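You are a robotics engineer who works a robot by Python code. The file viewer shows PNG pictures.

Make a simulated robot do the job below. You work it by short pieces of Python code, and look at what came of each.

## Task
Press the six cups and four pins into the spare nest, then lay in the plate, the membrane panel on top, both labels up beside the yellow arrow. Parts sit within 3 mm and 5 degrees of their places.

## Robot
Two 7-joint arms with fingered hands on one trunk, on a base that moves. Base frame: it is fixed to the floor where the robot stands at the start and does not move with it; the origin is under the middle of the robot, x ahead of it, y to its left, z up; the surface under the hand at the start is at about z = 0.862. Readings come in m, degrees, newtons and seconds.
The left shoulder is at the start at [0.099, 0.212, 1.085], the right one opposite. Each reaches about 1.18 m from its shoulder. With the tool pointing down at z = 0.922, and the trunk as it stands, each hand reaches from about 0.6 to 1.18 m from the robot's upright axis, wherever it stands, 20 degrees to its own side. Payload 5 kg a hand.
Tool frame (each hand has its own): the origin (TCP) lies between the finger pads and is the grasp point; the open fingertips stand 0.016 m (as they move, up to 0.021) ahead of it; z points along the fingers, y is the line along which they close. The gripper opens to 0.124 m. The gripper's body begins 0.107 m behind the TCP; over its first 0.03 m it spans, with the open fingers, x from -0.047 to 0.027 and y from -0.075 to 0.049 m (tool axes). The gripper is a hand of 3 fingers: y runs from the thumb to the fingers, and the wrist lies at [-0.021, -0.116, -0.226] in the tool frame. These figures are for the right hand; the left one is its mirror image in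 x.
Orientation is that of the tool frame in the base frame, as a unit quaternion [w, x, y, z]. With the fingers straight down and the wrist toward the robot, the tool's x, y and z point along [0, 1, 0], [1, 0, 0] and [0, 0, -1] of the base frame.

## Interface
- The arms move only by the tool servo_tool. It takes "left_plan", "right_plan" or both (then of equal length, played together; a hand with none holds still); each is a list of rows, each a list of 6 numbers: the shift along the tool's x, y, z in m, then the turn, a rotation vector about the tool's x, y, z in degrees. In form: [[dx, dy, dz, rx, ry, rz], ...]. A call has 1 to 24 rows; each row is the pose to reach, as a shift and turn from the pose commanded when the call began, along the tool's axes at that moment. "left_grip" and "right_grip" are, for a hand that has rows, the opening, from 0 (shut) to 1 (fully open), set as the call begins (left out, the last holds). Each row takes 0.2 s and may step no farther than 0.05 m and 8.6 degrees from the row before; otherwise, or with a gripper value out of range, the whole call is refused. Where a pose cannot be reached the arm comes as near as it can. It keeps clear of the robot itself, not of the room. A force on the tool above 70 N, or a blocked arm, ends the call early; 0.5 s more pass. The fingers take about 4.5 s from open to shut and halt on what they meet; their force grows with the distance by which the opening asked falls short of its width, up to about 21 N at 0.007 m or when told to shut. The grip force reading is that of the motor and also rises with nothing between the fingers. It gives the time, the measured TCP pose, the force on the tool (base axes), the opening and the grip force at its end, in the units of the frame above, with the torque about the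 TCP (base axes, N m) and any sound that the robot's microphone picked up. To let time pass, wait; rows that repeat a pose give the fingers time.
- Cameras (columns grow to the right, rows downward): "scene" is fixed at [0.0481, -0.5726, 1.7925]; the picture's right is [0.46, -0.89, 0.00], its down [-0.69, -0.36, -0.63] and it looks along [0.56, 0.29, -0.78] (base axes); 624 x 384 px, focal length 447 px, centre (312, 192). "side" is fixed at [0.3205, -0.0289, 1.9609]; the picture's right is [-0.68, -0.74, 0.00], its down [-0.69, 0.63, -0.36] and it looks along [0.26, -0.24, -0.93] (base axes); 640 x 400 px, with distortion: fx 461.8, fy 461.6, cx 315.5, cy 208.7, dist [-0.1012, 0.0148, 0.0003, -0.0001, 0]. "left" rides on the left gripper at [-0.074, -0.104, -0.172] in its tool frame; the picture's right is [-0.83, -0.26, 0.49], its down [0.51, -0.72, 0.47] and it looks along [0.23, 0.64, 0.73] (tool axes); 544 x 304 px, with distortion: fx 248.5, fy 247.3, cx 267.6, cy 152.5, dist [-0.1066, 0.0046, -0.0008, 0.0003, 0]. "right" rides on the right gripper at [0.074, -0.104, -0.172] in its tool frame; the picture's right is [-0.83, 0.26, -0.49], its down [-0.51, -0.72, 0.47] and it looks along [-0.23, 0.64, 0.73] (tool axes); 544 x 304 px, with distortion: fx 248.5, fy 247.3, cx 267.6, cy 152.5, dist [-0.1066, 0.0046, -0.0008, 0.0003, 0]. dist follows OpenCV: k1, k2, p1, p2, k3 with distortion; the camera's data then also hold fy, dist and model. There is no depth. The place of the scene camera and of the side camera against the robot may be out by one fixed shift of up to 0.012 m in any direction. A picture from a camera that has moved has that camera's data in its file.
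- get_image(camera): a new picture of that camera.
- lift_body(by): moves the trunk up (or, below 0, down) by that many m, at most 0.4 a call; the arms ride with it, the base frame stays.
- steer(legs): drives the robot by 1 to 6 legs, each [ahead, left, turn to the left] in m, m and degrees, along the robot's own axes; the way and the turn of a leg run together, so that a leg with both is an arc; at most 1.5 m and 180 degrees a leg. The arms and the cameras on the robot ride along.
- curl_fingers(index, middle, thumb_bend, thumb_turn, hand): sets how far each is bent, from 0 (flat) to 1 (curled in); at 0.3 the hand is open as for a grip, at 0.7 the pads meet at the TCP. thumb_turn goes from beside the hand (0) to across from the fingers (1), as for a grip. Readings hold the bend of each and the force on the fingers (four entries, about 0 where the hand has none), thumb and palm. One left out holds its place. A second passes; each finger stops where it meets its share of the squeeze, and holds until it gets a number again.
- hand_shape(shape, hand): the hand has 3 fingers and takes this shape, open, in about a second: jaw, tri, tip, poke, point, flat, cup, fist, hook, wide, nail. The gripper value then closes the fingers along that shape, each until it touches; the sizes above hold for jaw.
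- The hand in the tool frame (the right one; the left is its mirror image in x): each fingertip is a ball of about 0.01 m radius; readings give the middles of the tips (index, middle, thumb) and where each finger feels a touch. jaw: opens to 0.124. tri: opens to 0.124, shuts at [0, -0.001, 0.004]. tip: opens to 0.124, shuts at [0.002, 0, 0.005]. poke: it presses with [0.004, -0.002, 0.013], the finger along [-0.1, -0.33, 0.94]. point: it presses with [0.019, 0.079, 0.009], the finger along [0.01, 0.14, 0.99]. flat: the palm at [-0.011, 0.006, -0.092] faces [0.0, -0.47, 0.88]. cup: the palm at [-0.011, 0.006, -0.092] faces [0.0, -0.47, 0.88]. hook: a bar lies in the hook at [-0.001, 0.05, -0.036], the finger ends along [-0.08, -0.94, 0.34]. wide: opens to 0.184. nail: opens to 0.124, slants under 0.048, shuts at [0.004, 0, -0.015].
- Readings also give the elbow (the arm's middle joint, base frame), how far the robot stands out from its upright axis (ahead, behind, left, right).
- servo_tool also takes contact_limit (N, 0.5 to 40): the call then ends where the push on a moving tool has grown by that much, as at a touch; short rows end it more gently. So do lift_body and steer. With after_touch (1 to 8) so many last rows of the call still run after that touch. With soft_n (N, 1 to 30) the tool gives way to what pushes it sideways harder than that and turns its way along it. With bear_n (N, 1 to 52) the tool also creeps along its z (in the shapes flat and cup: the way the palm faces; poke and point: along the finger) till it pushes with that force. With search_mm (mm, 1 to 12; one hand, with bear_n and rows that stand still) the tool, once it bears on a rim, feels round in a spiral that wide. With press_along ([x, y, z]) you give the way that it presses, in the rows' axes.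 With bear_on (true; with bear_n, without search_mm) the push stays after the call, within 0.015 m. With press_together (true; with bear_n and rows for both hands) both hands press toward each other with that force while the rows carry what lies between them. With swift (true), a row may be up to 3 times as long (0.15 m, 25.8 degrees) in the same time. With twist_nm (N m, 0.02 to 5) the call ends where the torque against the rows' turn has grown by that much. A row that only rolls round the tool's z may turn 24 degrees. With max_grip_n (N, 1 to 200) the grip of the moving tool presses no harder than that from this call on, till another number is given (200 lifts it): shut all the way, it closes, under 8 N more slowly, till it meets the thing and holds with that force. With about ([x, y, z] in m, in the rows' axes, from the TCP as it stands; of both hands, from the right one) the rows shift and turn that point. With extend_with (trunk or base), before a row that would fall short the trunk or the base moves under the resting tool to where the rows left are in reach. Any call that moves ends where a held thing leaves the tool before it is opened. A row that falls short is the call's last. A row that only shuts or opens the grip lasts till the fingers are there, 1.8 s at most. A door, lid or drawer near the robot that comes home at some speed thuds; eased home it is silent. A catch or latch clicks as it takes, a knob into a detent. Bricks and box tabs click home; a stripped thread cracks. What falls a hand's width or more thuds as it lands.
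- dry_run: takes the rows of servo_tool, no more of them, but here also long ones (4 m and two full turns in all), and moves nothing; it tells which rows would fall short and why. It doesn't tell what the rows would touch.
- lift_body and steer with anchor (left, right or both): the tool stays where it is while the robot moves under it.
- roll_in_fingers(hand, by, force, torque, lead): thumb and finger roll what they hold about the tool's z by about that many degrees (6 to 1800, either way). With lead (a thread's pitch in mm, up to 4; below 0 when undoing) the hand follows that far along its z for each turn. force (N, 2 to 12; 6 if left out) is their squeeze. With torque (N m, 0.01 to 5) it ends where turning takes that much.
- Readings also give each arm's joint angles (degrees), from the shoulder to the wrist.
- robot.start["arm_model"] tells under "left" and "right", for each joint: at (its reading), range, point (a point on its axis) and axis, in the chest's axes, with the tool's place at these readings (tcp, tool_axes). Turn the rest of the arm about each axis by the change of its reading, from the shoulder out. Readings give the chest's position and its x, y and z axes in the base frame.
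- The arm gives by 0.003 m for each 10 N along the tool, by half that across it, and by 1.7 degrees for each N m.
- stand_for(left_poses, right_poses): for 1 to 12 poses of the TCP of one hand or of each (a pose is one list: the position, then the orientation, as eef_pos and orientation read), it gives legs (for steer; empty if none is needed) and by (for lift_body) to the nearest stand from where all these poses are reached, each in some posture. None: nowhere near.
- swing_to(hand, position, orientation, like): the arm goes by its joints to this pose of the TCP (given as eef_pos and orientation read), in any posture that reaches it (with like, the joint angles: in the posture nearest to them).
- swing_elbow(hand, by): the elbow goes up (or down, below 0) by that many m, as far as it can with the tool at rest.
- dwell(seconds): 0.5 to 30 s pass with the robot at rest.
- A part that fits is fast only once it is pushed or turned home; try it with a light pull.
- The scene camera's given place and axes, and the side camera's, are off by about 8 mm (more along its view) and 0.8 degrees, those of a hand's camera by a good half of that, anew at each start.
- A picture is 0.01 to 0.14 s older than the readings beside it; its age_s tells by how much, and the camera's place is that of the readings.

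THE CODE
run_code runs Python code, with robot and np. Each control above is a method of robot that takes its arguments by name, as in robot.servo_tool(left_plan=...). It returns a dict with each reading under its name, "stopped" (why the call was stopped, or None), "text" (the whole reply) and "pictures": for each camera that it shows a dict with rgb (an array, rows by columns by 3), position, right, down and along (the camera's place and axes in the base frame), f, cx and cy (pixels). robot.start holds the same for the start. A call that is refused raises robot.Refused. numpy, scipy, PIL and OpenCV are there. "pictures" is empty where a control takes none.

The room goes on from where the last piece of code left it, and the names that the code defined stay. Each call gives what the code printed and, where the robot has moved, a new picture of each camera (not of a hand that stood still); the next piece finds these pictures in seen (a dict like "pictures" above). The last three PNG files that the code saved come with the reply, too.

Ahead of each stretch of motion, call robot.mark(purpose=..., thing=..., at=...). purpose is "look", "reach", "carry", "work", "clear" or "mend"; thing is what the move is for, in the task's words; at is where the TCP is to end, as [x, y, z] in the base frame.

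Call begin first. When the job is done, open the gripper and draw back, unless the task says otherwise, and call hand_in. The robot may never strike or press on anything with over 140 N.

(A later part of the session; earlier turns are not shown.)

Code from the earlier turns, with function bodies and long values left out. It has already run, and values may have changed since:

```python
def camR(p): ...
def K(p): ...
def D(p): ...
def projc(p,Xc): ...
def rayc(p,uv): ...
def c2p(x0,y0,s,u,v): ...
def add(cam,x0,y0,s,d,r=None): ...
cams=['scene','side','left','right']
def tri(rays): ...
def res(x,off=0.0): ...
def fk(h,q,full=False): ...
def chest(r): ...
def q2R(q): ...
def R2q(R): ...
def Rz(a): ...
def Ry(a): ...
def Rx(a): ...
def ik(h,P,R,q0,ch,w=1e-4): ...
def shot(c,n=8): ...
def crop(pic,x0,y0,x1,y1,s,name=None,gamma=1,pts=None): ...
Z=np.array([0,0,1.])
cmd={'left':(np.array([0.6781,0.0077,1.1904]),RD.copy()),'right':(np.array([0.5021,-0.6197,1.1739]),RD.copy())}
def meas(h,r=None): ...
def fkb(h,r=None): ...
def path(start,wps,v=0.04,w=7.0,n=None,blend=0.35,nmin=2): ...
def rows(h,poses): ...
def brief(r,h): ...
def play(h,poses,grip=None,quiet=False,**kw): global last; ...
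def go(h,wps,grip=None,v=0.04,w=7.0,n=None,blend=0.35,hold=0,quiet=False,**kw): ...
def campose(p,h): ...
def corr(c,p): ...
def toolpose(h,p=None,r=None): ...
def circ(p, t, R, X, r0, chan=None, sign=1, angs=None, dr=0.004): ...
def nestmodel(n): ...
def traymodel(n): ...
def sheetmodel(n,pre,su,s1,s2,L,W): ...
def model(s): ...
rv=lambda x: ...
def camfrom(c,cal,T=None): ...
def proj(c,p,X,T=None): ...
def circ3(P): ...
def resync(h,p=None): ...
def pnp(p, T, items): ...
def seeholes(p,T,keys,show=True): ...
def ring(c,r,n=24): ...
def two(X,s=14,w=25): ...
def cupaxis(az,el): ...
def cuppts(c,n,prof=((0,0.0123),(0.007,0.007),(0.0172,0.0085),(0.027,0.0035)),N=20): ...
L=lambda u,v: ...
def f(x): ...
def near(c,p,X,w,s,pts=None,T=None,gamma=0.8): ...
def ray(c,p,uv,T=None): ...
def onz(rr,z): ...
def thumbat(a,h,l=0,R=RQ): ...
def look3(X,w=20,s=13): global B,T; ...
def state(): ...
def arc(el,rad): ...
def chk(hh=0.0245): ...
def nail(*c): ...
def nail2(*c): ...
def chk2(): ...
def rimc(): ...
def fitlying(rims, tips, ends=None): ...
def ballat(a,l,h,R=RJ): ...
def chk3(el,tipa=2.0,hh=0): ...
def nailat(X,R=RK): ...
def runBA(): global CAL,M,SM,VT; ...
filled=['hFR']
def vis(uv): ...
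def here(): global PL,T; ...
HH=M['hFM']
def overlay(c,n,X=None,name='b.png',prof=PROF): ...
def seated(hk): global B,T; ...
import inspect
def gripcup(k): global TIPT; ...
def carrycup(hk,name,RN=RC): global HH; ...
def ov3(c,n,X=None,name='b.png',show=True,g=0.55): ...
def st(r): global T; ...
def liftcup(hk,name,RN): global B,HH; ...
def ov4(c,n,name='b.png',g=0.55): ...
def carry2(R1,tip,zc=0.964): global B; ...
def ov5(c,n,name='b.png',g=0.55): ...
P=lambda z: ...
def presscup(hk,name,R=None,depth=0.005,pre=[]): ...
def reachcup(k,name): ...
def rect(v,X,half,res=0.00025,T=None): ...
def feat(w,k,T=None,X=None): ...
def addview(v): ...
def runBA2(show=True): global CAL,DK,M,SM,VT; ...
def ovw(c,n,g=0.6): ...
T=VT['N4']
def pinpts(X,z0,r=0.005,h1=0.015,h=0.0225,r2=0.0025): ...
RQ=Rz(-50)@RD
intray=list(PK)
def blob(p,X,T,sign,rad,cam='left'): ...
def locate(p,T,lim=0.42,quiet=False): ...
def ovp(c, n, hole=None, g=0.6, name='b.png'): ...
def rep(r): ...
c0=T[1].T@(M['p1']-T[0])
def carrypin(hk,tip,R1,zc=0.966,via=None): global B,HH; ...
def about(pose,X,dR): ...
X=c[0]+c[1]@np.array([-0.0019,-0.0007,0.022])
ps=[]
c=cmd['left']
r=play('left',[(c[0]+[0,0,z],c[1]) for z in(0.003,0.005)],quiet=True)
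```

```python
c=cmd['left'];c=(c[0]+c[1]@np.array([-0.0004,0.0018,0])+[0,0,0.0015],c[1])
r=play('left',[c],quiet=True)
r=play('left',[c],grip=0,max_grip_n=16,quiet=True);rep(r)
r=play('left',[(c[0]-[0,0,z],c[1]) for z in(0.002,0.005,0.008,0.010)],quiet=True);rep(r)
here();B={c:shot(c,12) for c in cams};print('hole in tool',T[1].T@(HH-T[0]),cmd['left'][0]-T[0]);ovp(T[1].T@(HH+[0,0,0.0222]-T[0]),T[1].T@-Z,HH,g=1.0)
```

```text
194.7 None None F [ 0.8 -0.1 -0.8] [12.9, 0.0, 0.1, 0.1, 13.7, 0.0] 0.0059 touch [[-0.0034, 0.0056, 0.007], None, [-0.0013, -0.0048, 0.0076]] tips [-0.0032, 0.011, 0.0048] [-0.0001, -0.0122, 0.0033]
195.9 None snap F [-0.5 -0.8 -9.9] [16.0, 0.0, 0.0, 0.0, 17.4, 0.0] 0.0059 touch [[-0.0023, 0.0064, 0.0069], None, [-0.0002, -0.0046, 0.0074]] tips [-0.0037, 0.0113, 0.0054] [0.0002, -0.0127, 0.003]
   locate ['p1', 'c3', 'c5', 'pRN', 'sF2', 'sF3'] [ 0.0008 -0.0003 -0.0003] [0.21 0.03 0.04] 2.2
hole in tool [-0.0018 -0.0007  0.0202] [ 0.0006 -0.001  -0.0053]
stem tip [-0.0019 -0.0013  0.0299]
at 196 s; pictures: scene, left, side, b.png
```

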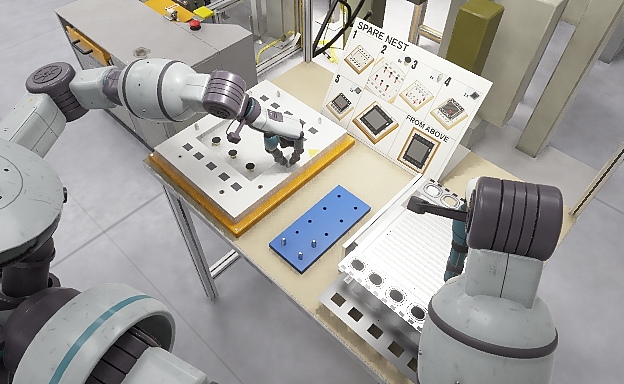

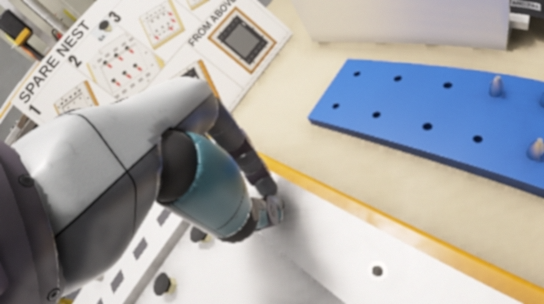

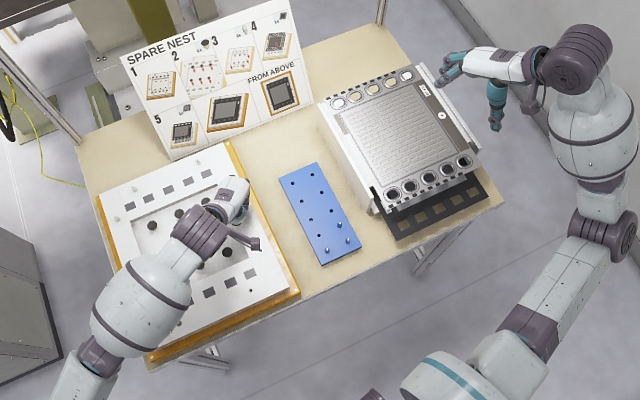

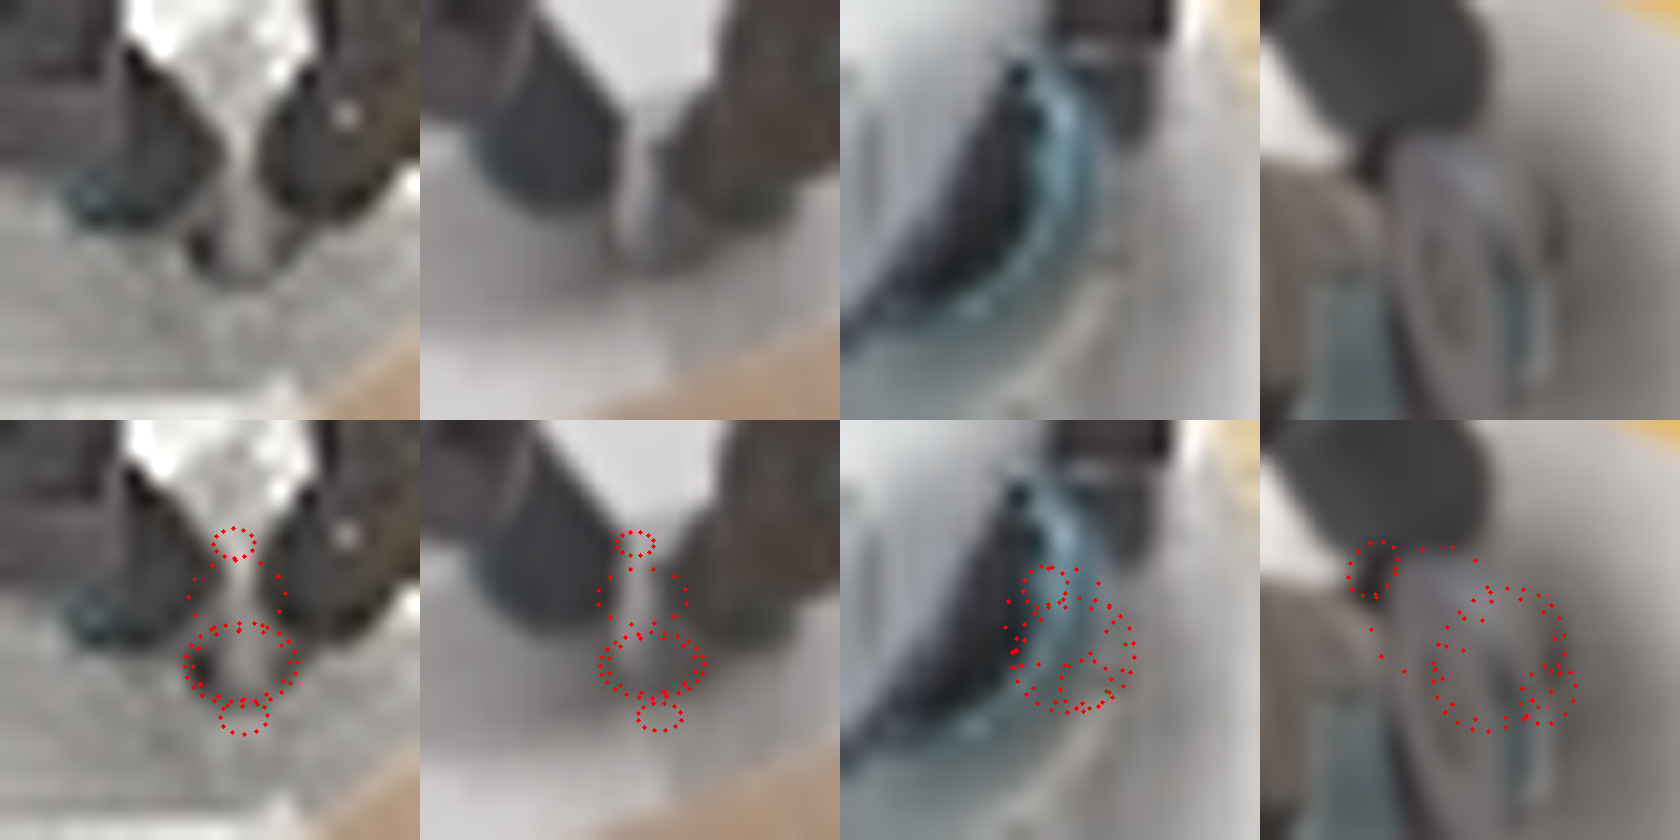

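```python
filled.append('pRF');RL=RQ@Rx(-3.5);GP=np.array([-0.0018,-0.0007,0.005])
def reachpin(k,name,zc=0.965):
    global B
    g=np.r_[M[k][:2],0.888]-RL@GP
    p0,R0=cmd['left']
    robot.mark(purpose='clear',thing='pin',at=[float(p0[0]),float(p0[1]),0.96])
    r=play('left',[(p0+[0,0,z],R0) for z in(0.004,0.006,0.007,0.009)]+[(np.r_[p0[:2],0.948],R0)],grip=0.2,quiet=True)
    robot.mark(purpose='reach',thing=name,at=[float(v) for v in g])
    g=g+[0,0.0003,0.0003];d=np.r_[(g-p0)[:2],0]
    ps=path(cmd['left'],[(np.r_[p0[:2],zc-0.004],R0),(np.r_[(p0+0.3*d)[:2],zc],RL),(np.r_[(p0+0.93*d)[:2],0.945],RL),(g+[0,0,0.028],RL)],v=0.035,blend=0.45)
    ps+=[(g+[0,0,z],RL) for z in(0.017,0.010,0.007)]
    r=play('left',ps,quiet=True);here()
    e=T[1].T@(np.r_[M[k][:2],0.888]-T[0])-GP;print('error',e,'cmd-actual',cmd['left'][0]-T[0]);return e
def grippin(k,e,hk,name):
    global B,c0
    p0=cmd['left'][0];p1=p0+RL@e
    r=play('left',[(p0*0.3+p1*0.7,RL),(p1,RL)],quiet=True);rep(r)
    r=play('left',[cmd['left']],grip=0,max_grip_n=10,quiet=True);rep(r)
    intray.remove(k);here();c0=T[1].T@(M[k]-T[0]);print('top in tool',c0,cmd['left'][0]-T[0])
    B={c:shot(c,8) for c in cams};ovp(c0,T[1].T@-Z,name='a.png')
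    p0=cmd['left'][0]
    robot.mark(purpose='carry',thing=name,at=[float(v) for v in M[hk]+[0,0,0.019]])
    r=play('left',[(p0+[0,0,z],RL) for z in(0.002,0.005)],quiet=True);rep(r)
    return r
e=reachpin('p2','pin 2')
if np.abs(e[:2]).max()<0.003:
    r=grippin('p2',e,'pRN','pin 2')
    here();B={c:shot(c,8) for c in cams};ovp(c0,T[1].T@-Z)
```

```text
locate ['p3'] [ 0.0013 -0.0003  0.0003] [ 0.01  0.   -0.01] 0.3
error [-0.0008  0.0004  0.0059] cmd-actual [-0.0002 -0.0007  0.0014]
200.9 None None F [ 0.7 -0.  -0.4] [0.0, 0.0, 0.0, 0.1, 0.1, 0.0] 0.0263 touch None tips [-0.0019, 0.0222, 0.0046] [-0.0003, -0.0236, 0.0026]
202.6 None None F [-0.5 -0.5 -0.7] [7.8, 0.0, 0.0, 0.0, 7.6, 0.0] 0.0092 touch [[-0.002, 0.005, 0.0066], None, [0.0003, -0.0068, 0.006]] tips [-0.0029, 0.0106, 0.0051] [0.0011, -0.0146, 0.0035]
   locate ['p1', 'p3'] [ 0.0003  0.0002 -0.    ] [ 0.01  0.02 -0.  ] 1.7
top in tool [-0.0002 -0.0002 -0.0017] [ 0.0012  0.0002 -0.0003]
stem tip [-0.0002 -0.0021  0.0302]
203.4 None None F [-0.3 -0.3  1.2] [7.6, 0.1, 0.0, 0.0, 7.5, 0.0] 0.0091 touch [[-0.002, 0.0043, 0.0069], None, [-0.0004, -0.0073, 0.0065]] tips [-0.0029, 0.0106, 0.0051] [0.0011, -0.0146, 0.0035]
   locate ['p1', 'p3'] [ 0.0002  0.     -0.0001] [ 0.    0.02 -0.  ] 1.6
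stem tip [-0.0002 -0.002   0.0302]
at 203 s; pictures: scene, left, side, a.png, b.png
```

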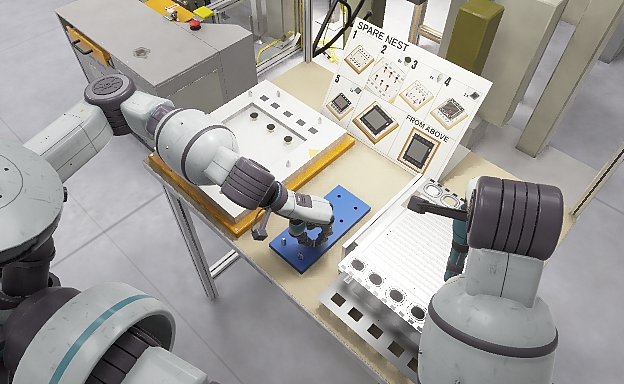

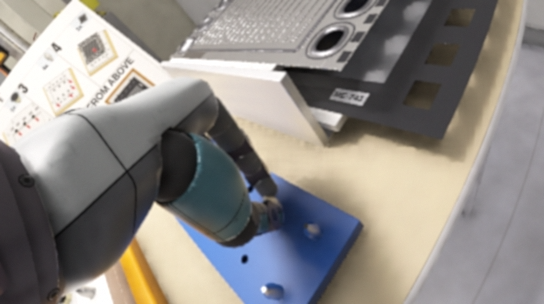

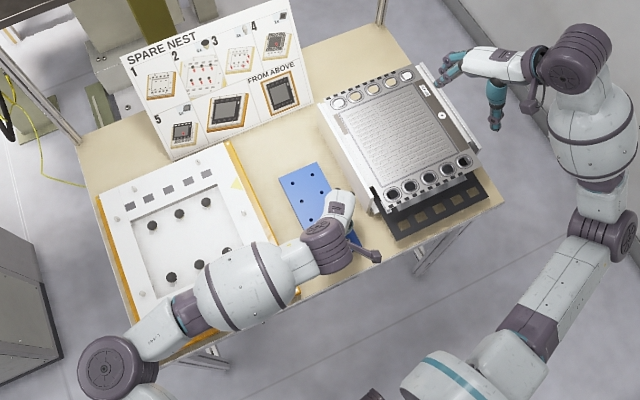

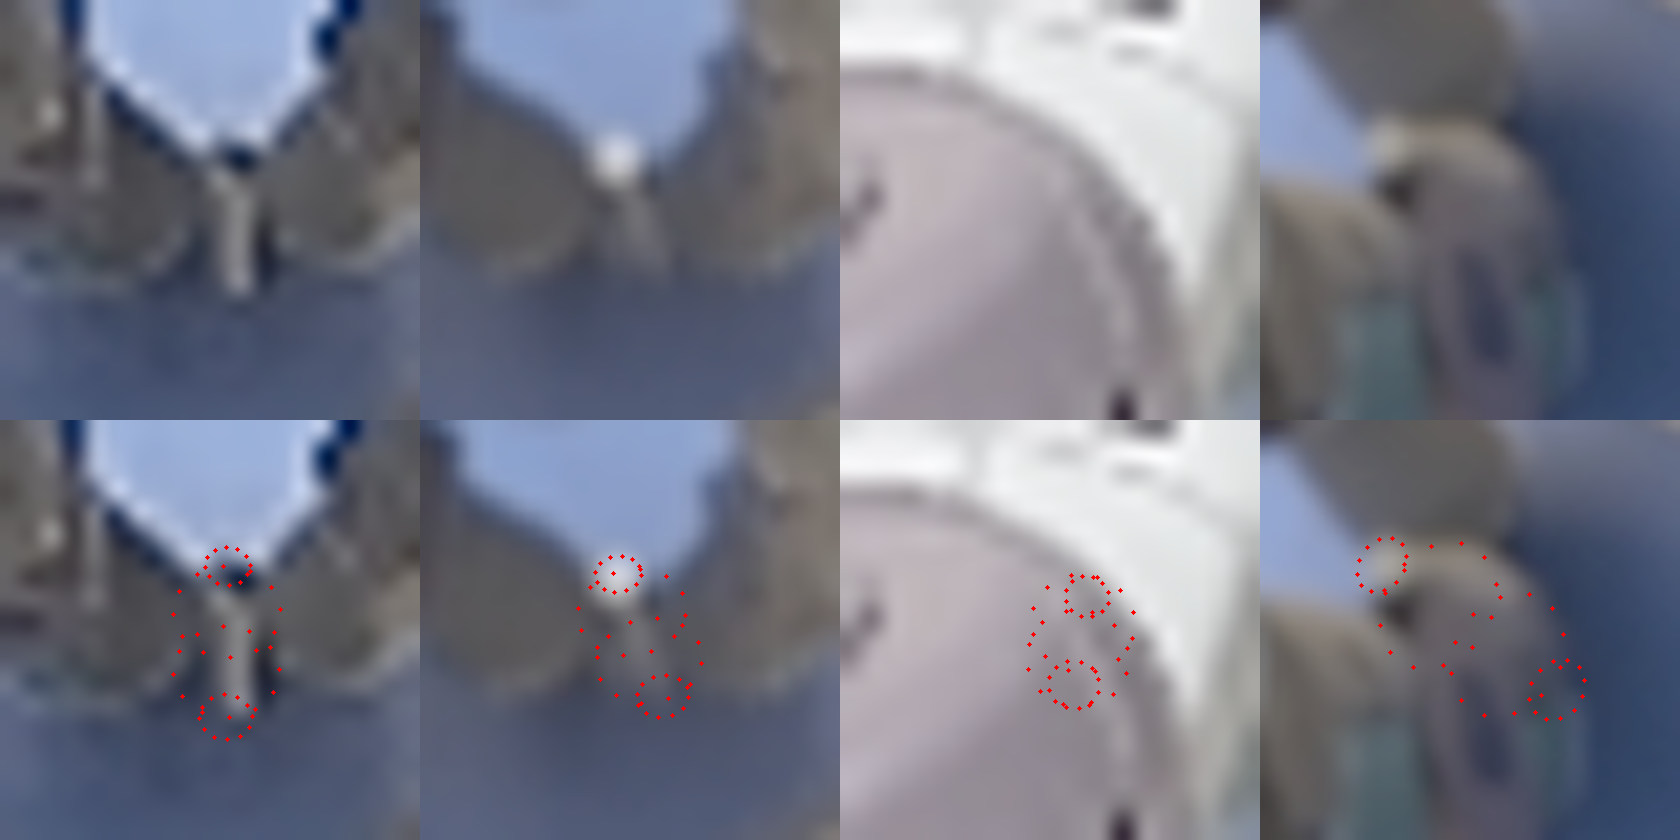

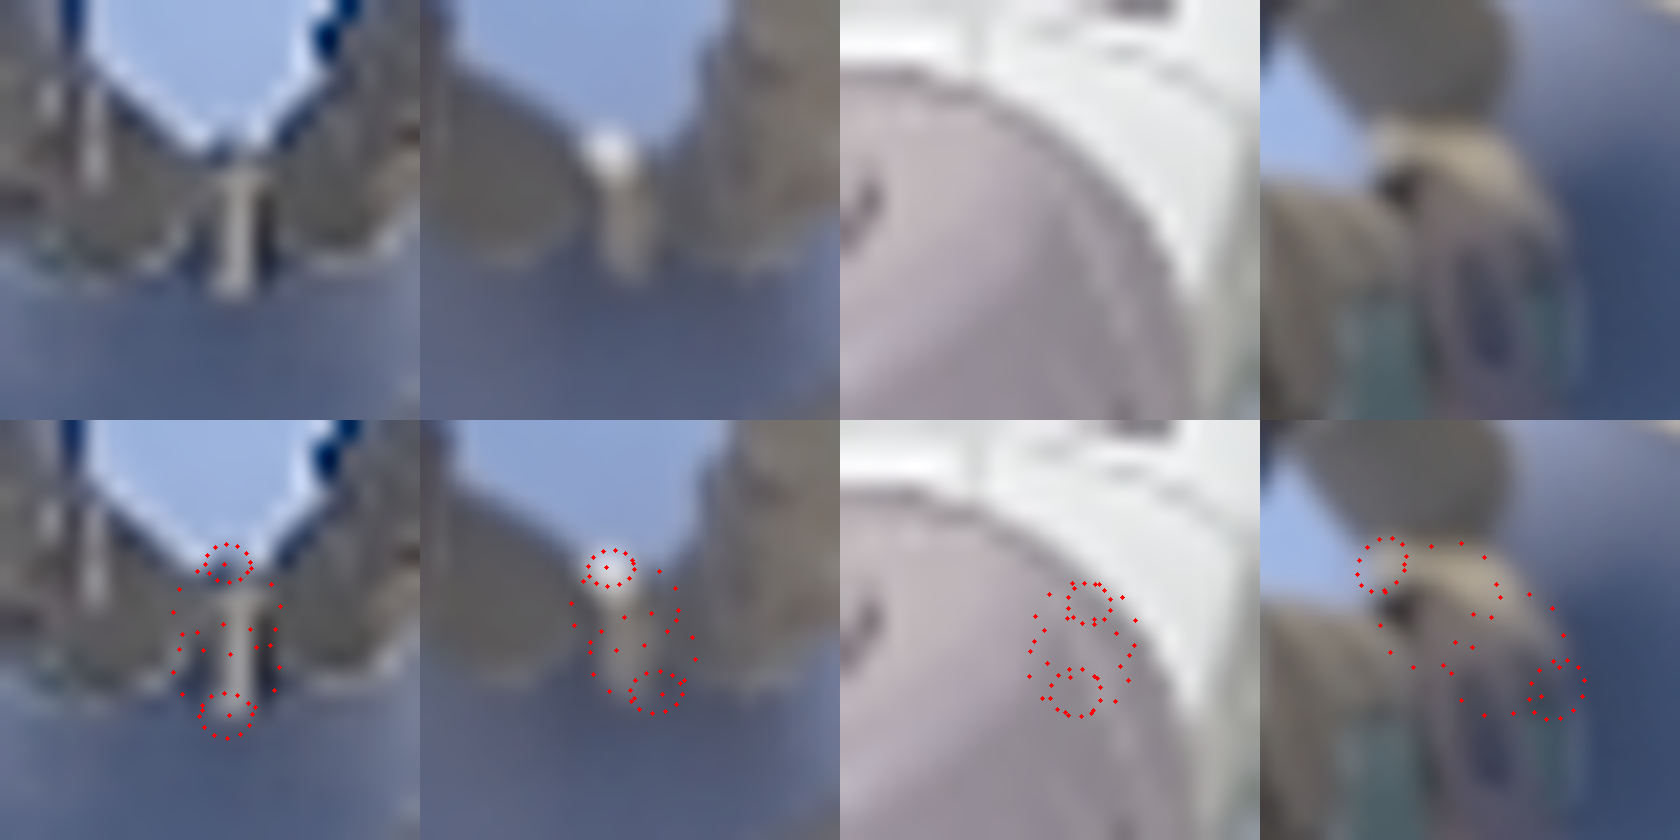

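```python
tip=np.array([-0.0007,-0.0023,0.030])
r=carrypin('pRN',tip,RL)
ovp([-0.0005,-0.0004,-0.0017],[0,-0.06,1],HH,g=1.0)
```

```text
206.3 None None F [0.1 0.4 0.9] [7.3, 0.0, 0.0, 0.0, 7.2, 0.0] 0.007 touch [[-0.0024, 0.0041, 0.007], None, [-0.0003, -0.0069, 0.0064]] tips [-0.0029, 0.0106, 0.0051] [-0.0007, -0.0151, 0.0042]
   locate ['p3'] [ 0.0007 -0.0003  0.0003] [-0.02  0.    0.03] 0.4
hole in tool [ 0.0004 -0.0025  0.0335] cmd-actual [0.0011 0.0009 0.0004]
stem tip [-0.0005 -0.0023  0.0302]
at 206 s; pictures: scene, left, side, b.png
```

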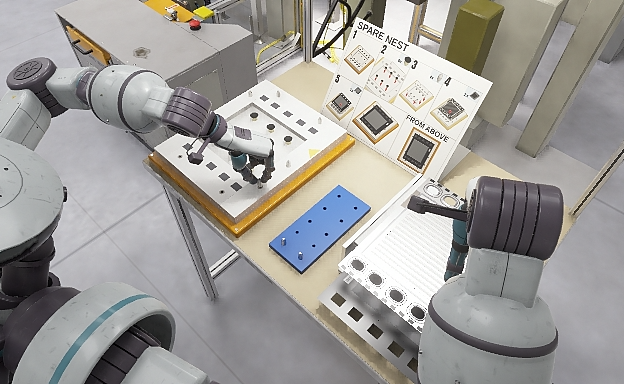

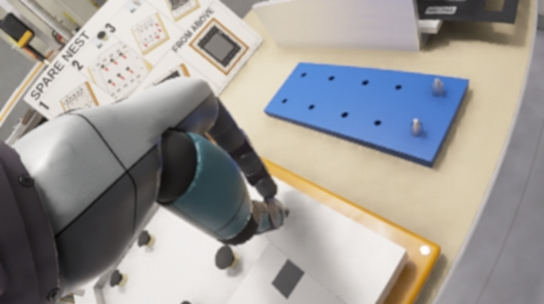

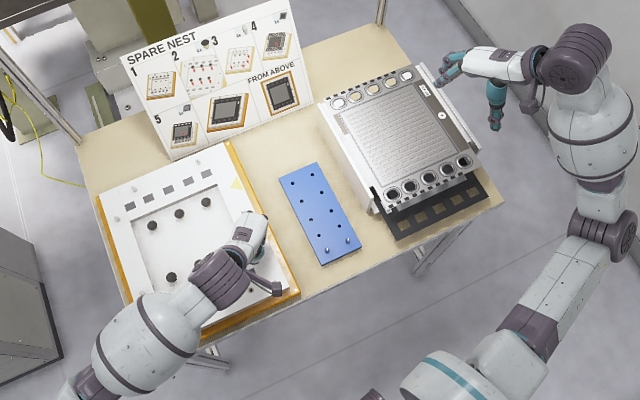

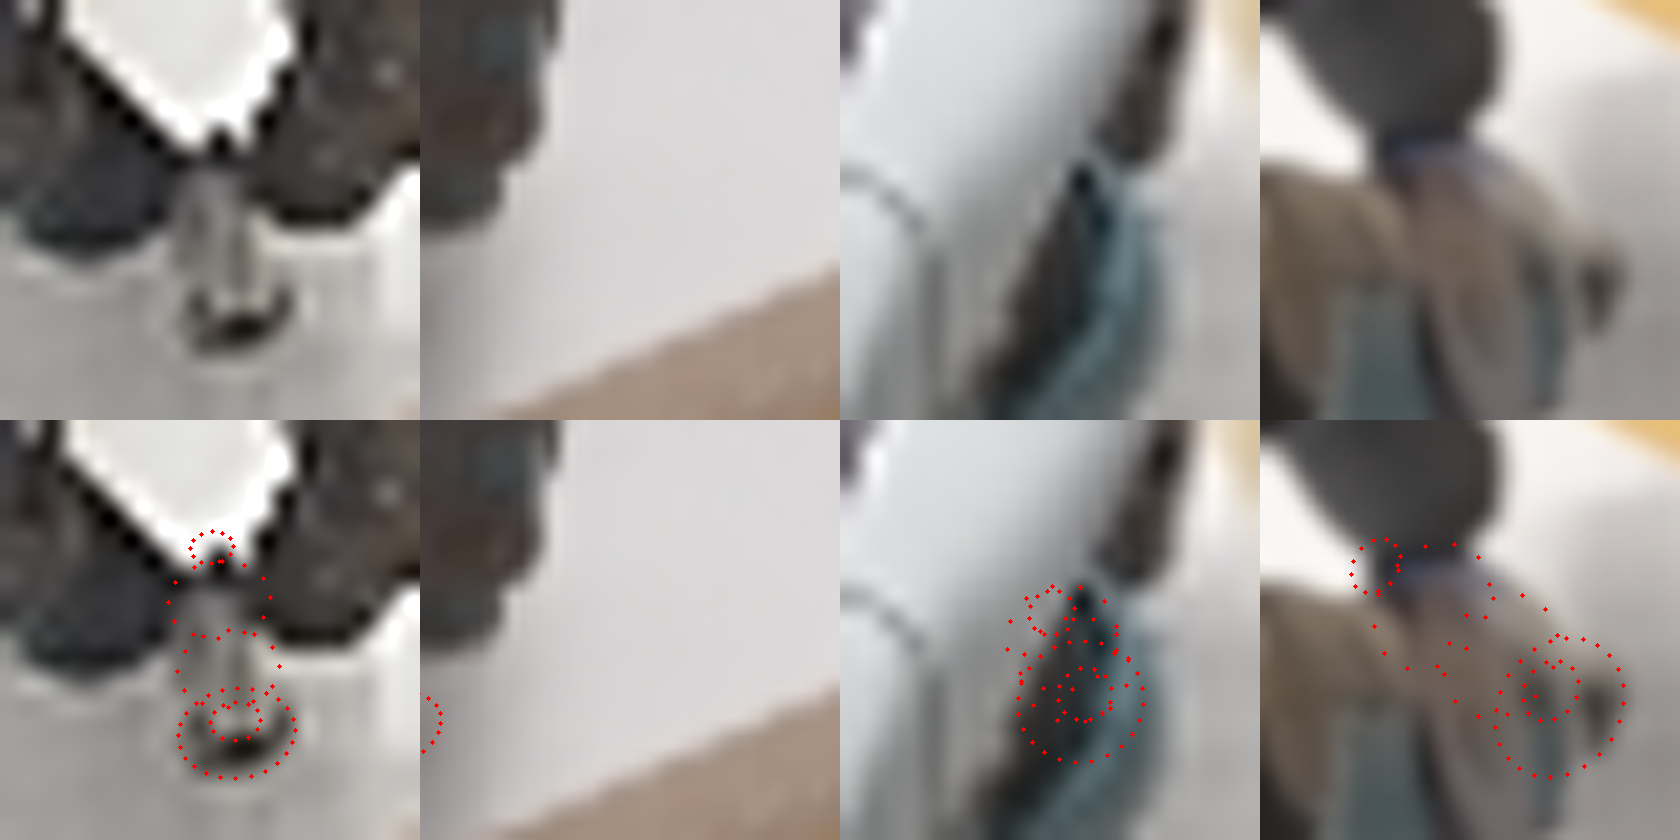

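```python
def look_pin(seat=False,c=None,name='b.png'):
    global B
    here();B={c:shot(c,8) for c in cams};print('hole in tool',T[1].T@(HH-T[0]),cmd['left'][0]-T[0])
    ovp(T[1].T@(HH+[0,0,0.0222]-T[0]) if seat else c,T[1].T@-Z,HH,g=1.0,name=name)
p0=cmd['left'][0]+RL@np.array([0.0015,-0.0002,0])
r=play('left',[(p0-[0,0,z],RL) for z in(0.0005,0.002,0.004,0.0065)],quiet=True);rep(r)
look_pin(False,[-0.001,-0.0004,-0.001])
```

```text
207.6 None None F [-0.5  0.9 -2.8] [9.0, 0.0, 0.0, 0.0, 9.0, 0.1] 0.0087 touch [[-0.0025, 0.0052, 0.007], None, [-0.0013, -0.0073, 0.005]] tips [-0.0029, 0.0106, 0.0051] [-0.0009, -0.0148, 0.0031]
   locate ['p1', 'p3'] [ 0.0003 -0.0001  0.    ] [0.   0.01 0.02] 2.5
hole in tool [-0.0019 -0.0015  0.0278] [ 0.0009  0.     -0.0003]
stem tip [-0.001  -0.0023  0.0309]
at 208 s; pictures: scene, left, side, b.png
```

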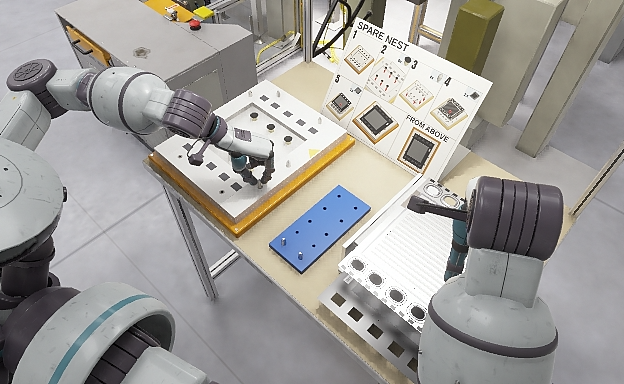

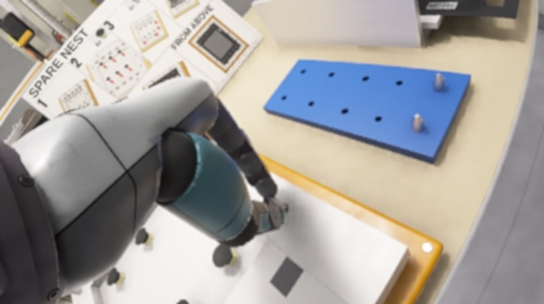

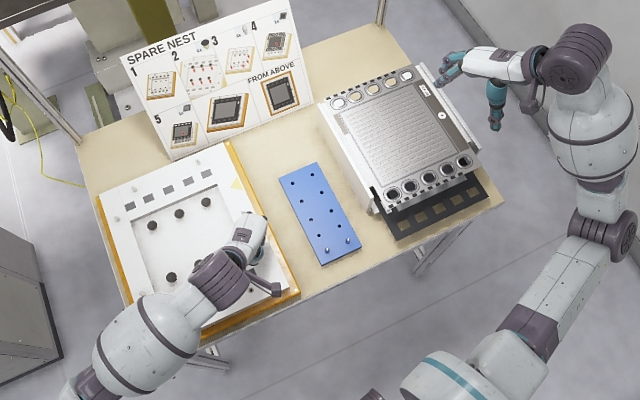

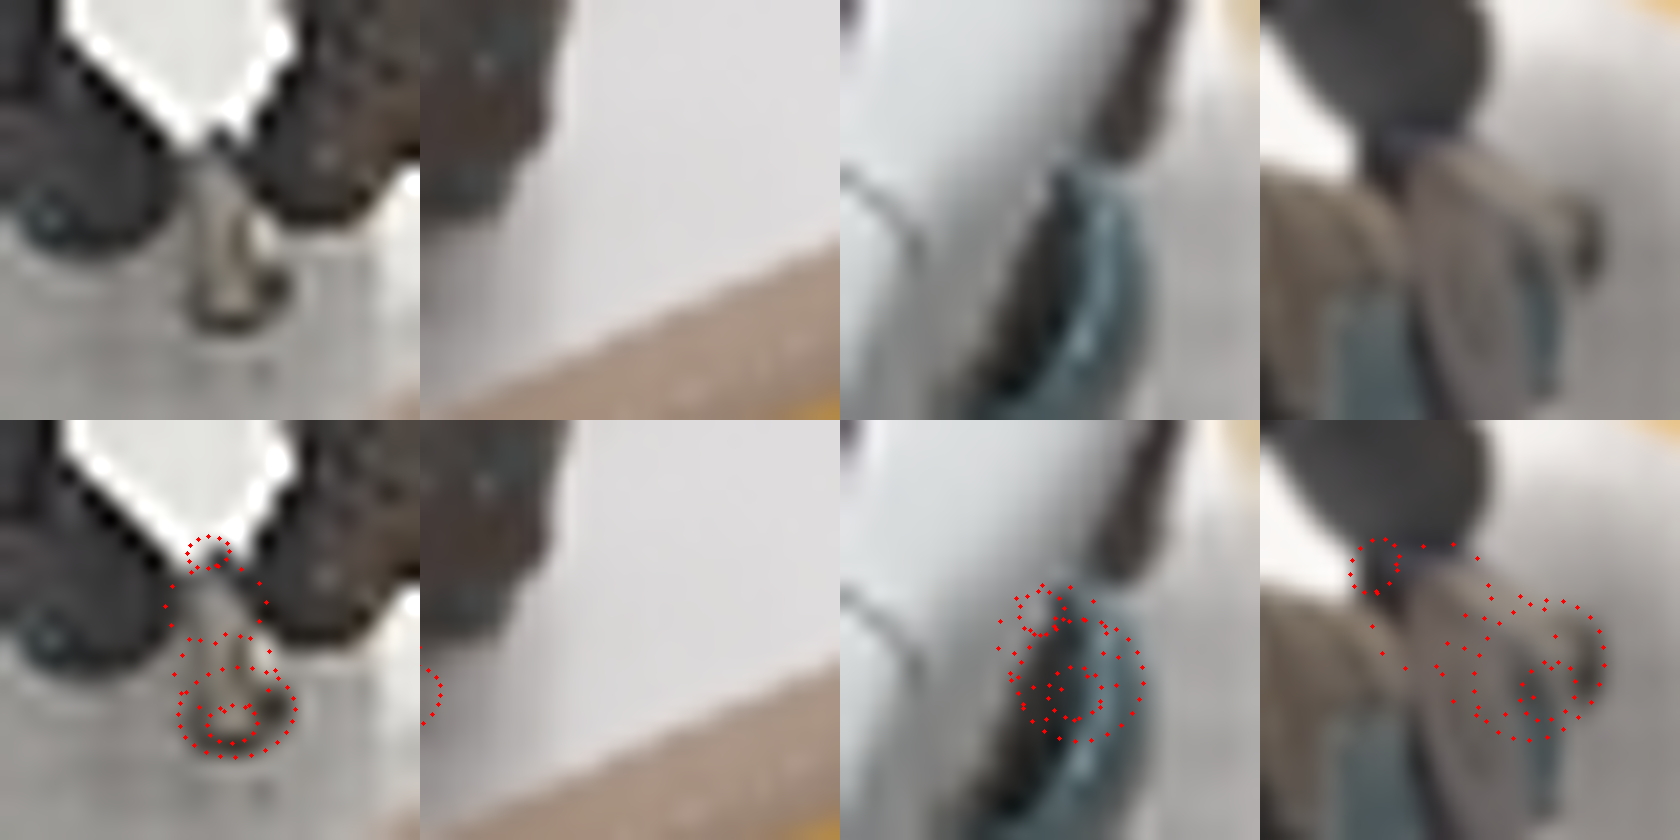

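```python
p0=cmd['left'][0]+RL@np.array([-0.0005,0.0005,0])
robot.mark(purpose='work',thing='pin 2',at=[float(v) for v in HH+[0,0,0.02]])
r=play('left',[(p0-[0,0,z],RL) for z in(0.0,0.002,0.004)],quiet=True);rep(r)
look_pin(False,[-0.001,-0.0004,-0.001],'a.png')
if (T[1].T@(HH-T[0]))[2]<0.0255 and r['left_force'][2]<6:
    r=play('left',[(p0-[0,0,z],RL) for z in(0.007,0.010,0.0125,0.014)],grip=0,max_grip_n=16,quiet=True);rep(r)
    look_pin(True)
```

```text
208.4 None None F [ 0.6  0.2 -4.9] [9.1, 0.0, 0.1, 0.1, 10.0, 0.0] 0.0087 touch [[-0.0029, 0.0051, 0.0071], None, [-0.001, -0.0063, 0.006]] tips [-0.0029, 0.0106, 0.0051] [-0.0009, -0.0148, 0.0031]
   locate ['p1', 'p3'] [ 0.0005 -0.0002  0.0001] [-0.    0.01  0.03] 4.7
hole in tool [-0.0012 -0.0021  0.0248] [ 0.0008  0.0004 -0.0013]
stem tip [-0.001  -0.0023  0.0309]
209.6 None snap F [ -0.2  -0.2 -10.1] [15.3, 0.0, 0.1, 0.1, 16.1, 0.0] 0.0069 touch [[-0.0021, 0.0045, 0.0071], None, [-0.0018, -0.0068, 0.0057]] tips [-0.0037, 0.0108, 0.0048] [-0.0003, -0.0141, 0.0031]
   locate ['p1', 'p3'] [-0.0004 -0.0001 -0.0001] [ 0.01  0.02 -0.  ] 2.1
hole in tool [-0.0006 -0.002   0.0182] [ 0.0011  0.0011 -0.0047]
stem tip [-0.0006 -0.0026  0.028 ]
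at 210 s; pictures: scene, left, side, a.png, b.png
```

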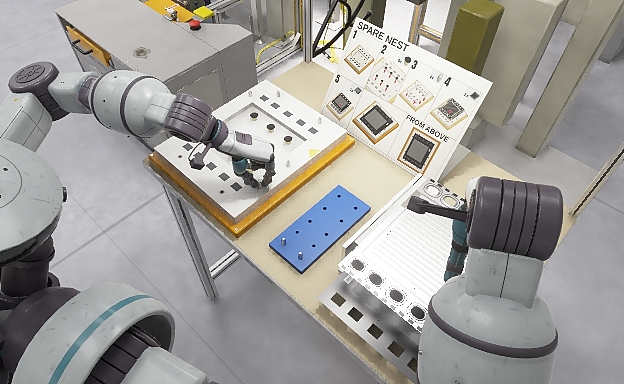

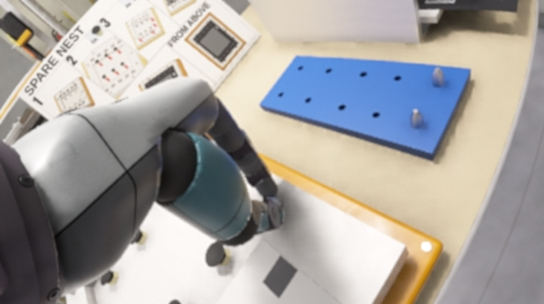

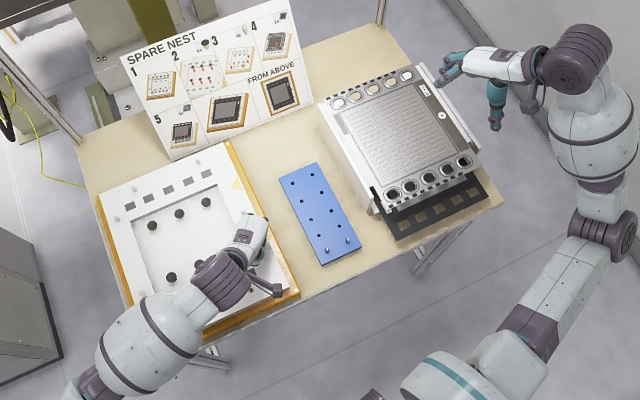

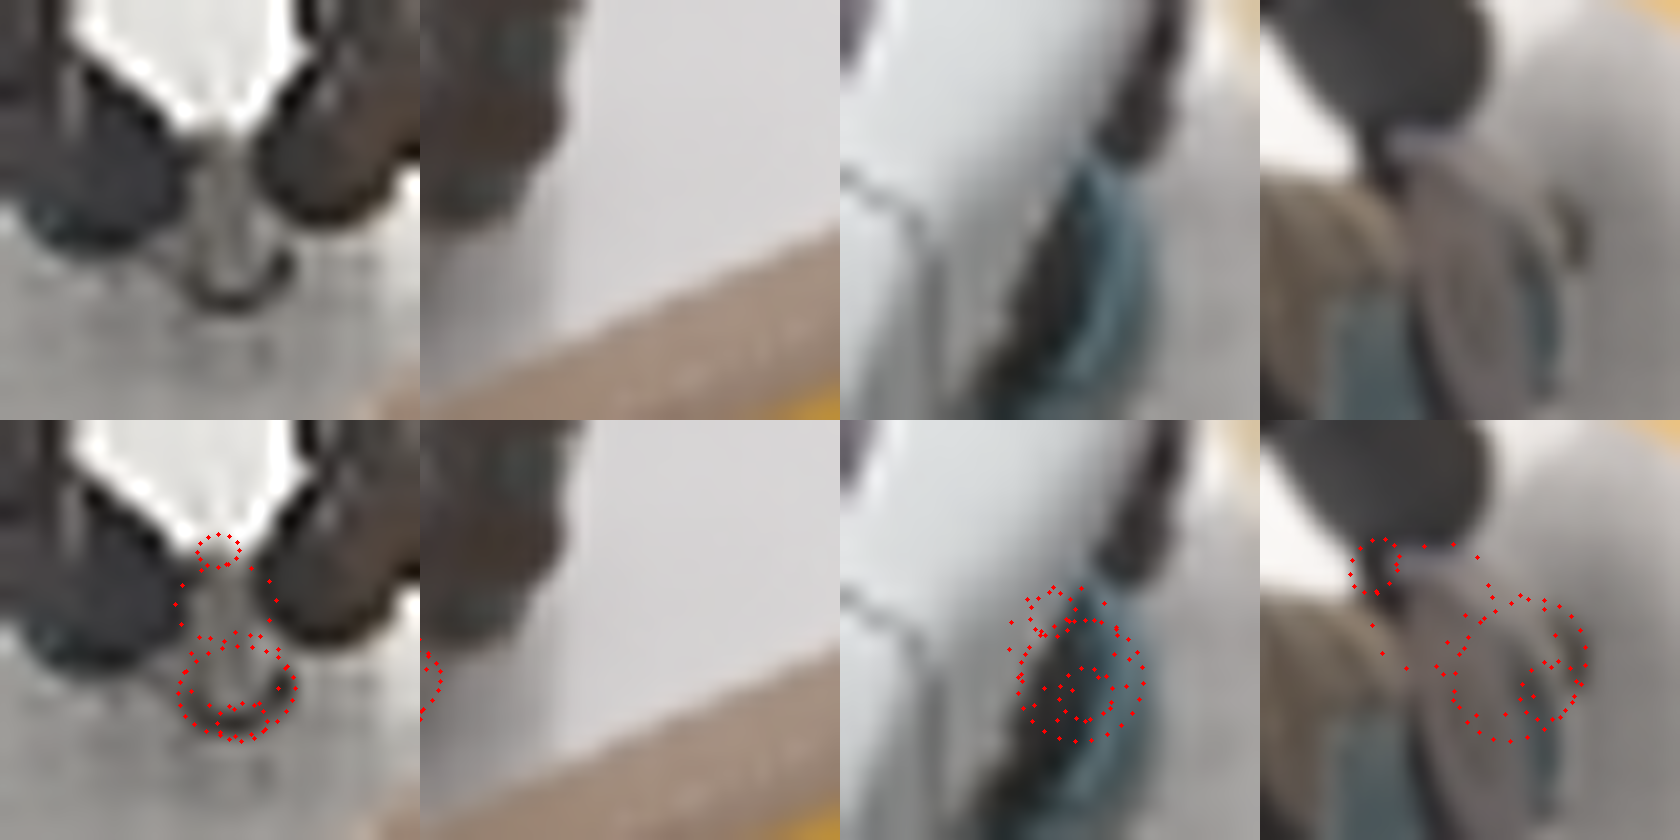

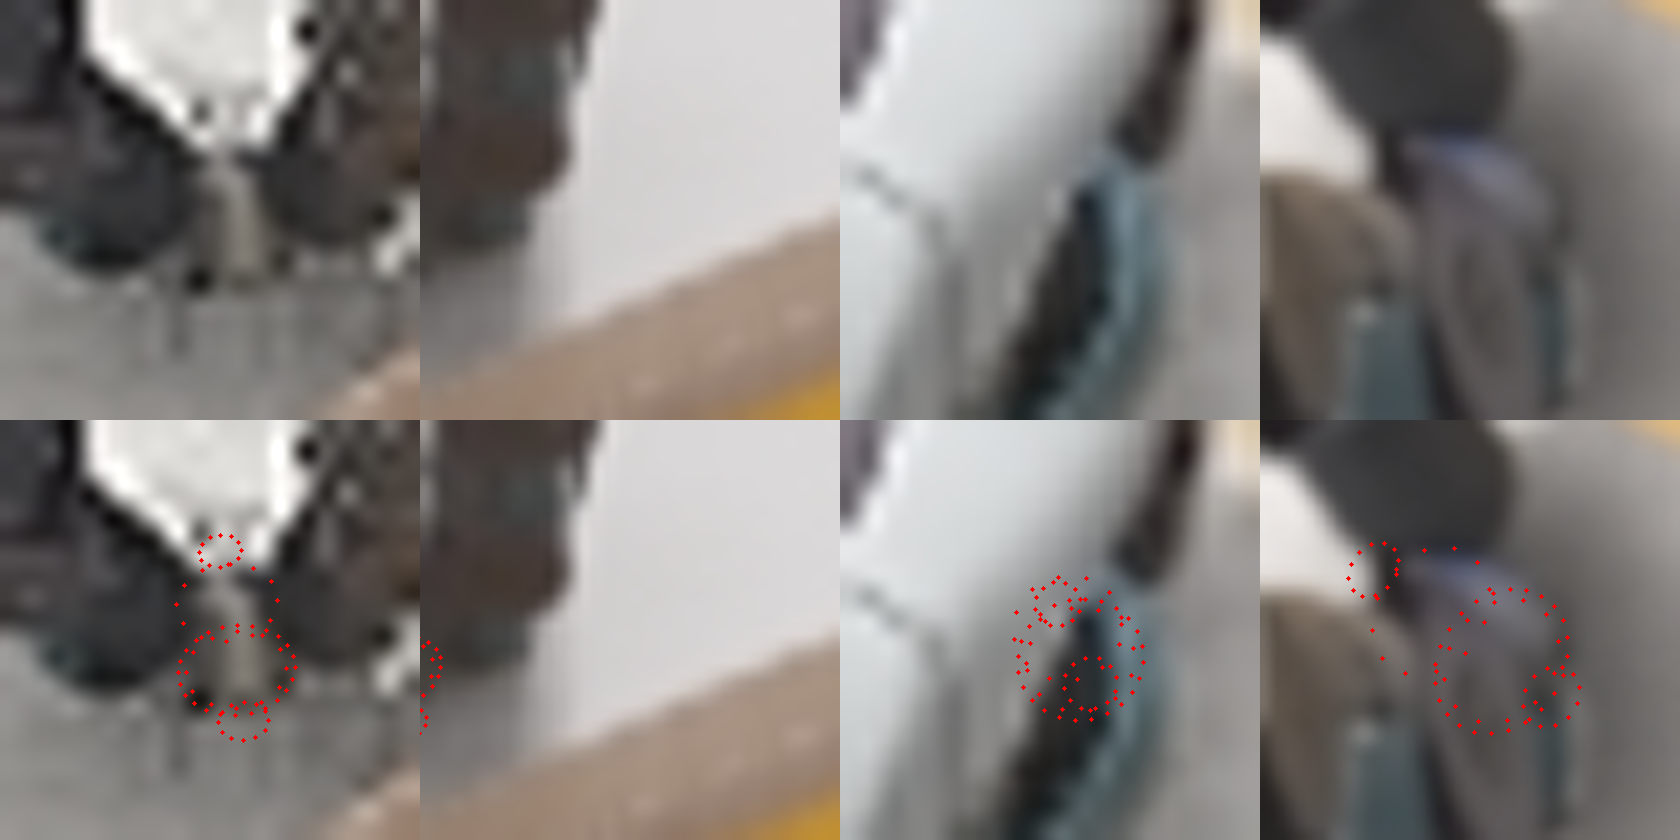

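```python
filled.append('pRN')
src=inspect.getsource(reachpin).replace('0.888]','ZG]');exec(src);ZG=0.8886;GP=np.array([-0.0013,-0.0008,0.005])
test=[(np.r_[M['p4'][:2],0.96],RL),(np.r_[M['p4'][:2],0.893],RL),(np.r_[M['p4'][:2],0.96],RL),(np.r_[M['pNR'][:2],0.966],RL),(np.r_[M['pNL'][:2],0.966],RL),(np.r_[M['pNL'][:2],0.928],RL)]
d=robot.dry_run(left_plan=rows('left',test));print(d['text'][:600])
if 'short' not in d['text'][:600] or 'no row' in d['text'][:600].lower():
    e=reachpin('p4','pin 3')
    if np.abs(e[:2]).max()<0.003:
        r=grippin('p4',e,'pNL','pin 3')
        here();B={c:shot(c,8) for c in cams};ovp(c0,T[1].T@-Z)
```

```text
every row is in reach
left fingertips at the last pose, as now bent (base frame): [[0.621, 0.094, 0.924], [0.621, 0.119, 0.999], [0.608, 0.116, 0.924]]
   locate ['p3'] [ 0.0008 -0.0007  0.0005] [ 0.01 -0.   -0.01] 0.5
error [ 0.0002 -0.0004  0.0073] cmd-actual [0.0002 0.0005 0.    ]
215.1 None None F [ 0.  -0.4 -1.5] [0.0, 0.0, 0.1, 0.0, 2.1, 0.1] 0.0234 touch [None, None, [-0.005, -0.0267, 0.0165]] tips [-0.0019, 0.0214, 0.0051] [-0.0003, -0.0229, 0.0043]
216.6 None None F [-1.1  0.3 -0.2] [9.5, 0.1, 0.1, 0.0, 9.8, 0.0] 0.0064 touch [[-0.0017, 0.0059, 0.0065], None, [0.0006, -0.0064, 0.0056]] tips [-0.0026, 0.0123, 0.0055] [0.0013, -0.0145, 0.0019]
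   locate ['p3'] [ 0.0003 -0.      0.0002] [ 0. -0. -0.] 0.2
top in tool [-0.0017  0.0005 -0.0029] [ 0.0004 -0.0005  0.0001]
stem tip [-0.0017 -0.0014  0.029 ]
217.5 None None F [ 0.6 -0.3  1.3] [9.6, 0.1, 0.1, 0.1, 9.7, 0.1] 0.0043 touch [[-0.0018, 0.0054, 0.0057], None, [-0.0011, -0.0067, 0.0059]] tips [-0.0026, 0.0123, 0.0055] [0.0001, -0.0142, 0.0036]
   locate ['p3'] [0.0002 0.0001 0.0002] [ 0. -0. -0.] 0.2
stem tip [-0.0017 -0.0013  0.029 ]
at 217 s; pictures: scene, left, side, a.png, b.png
```

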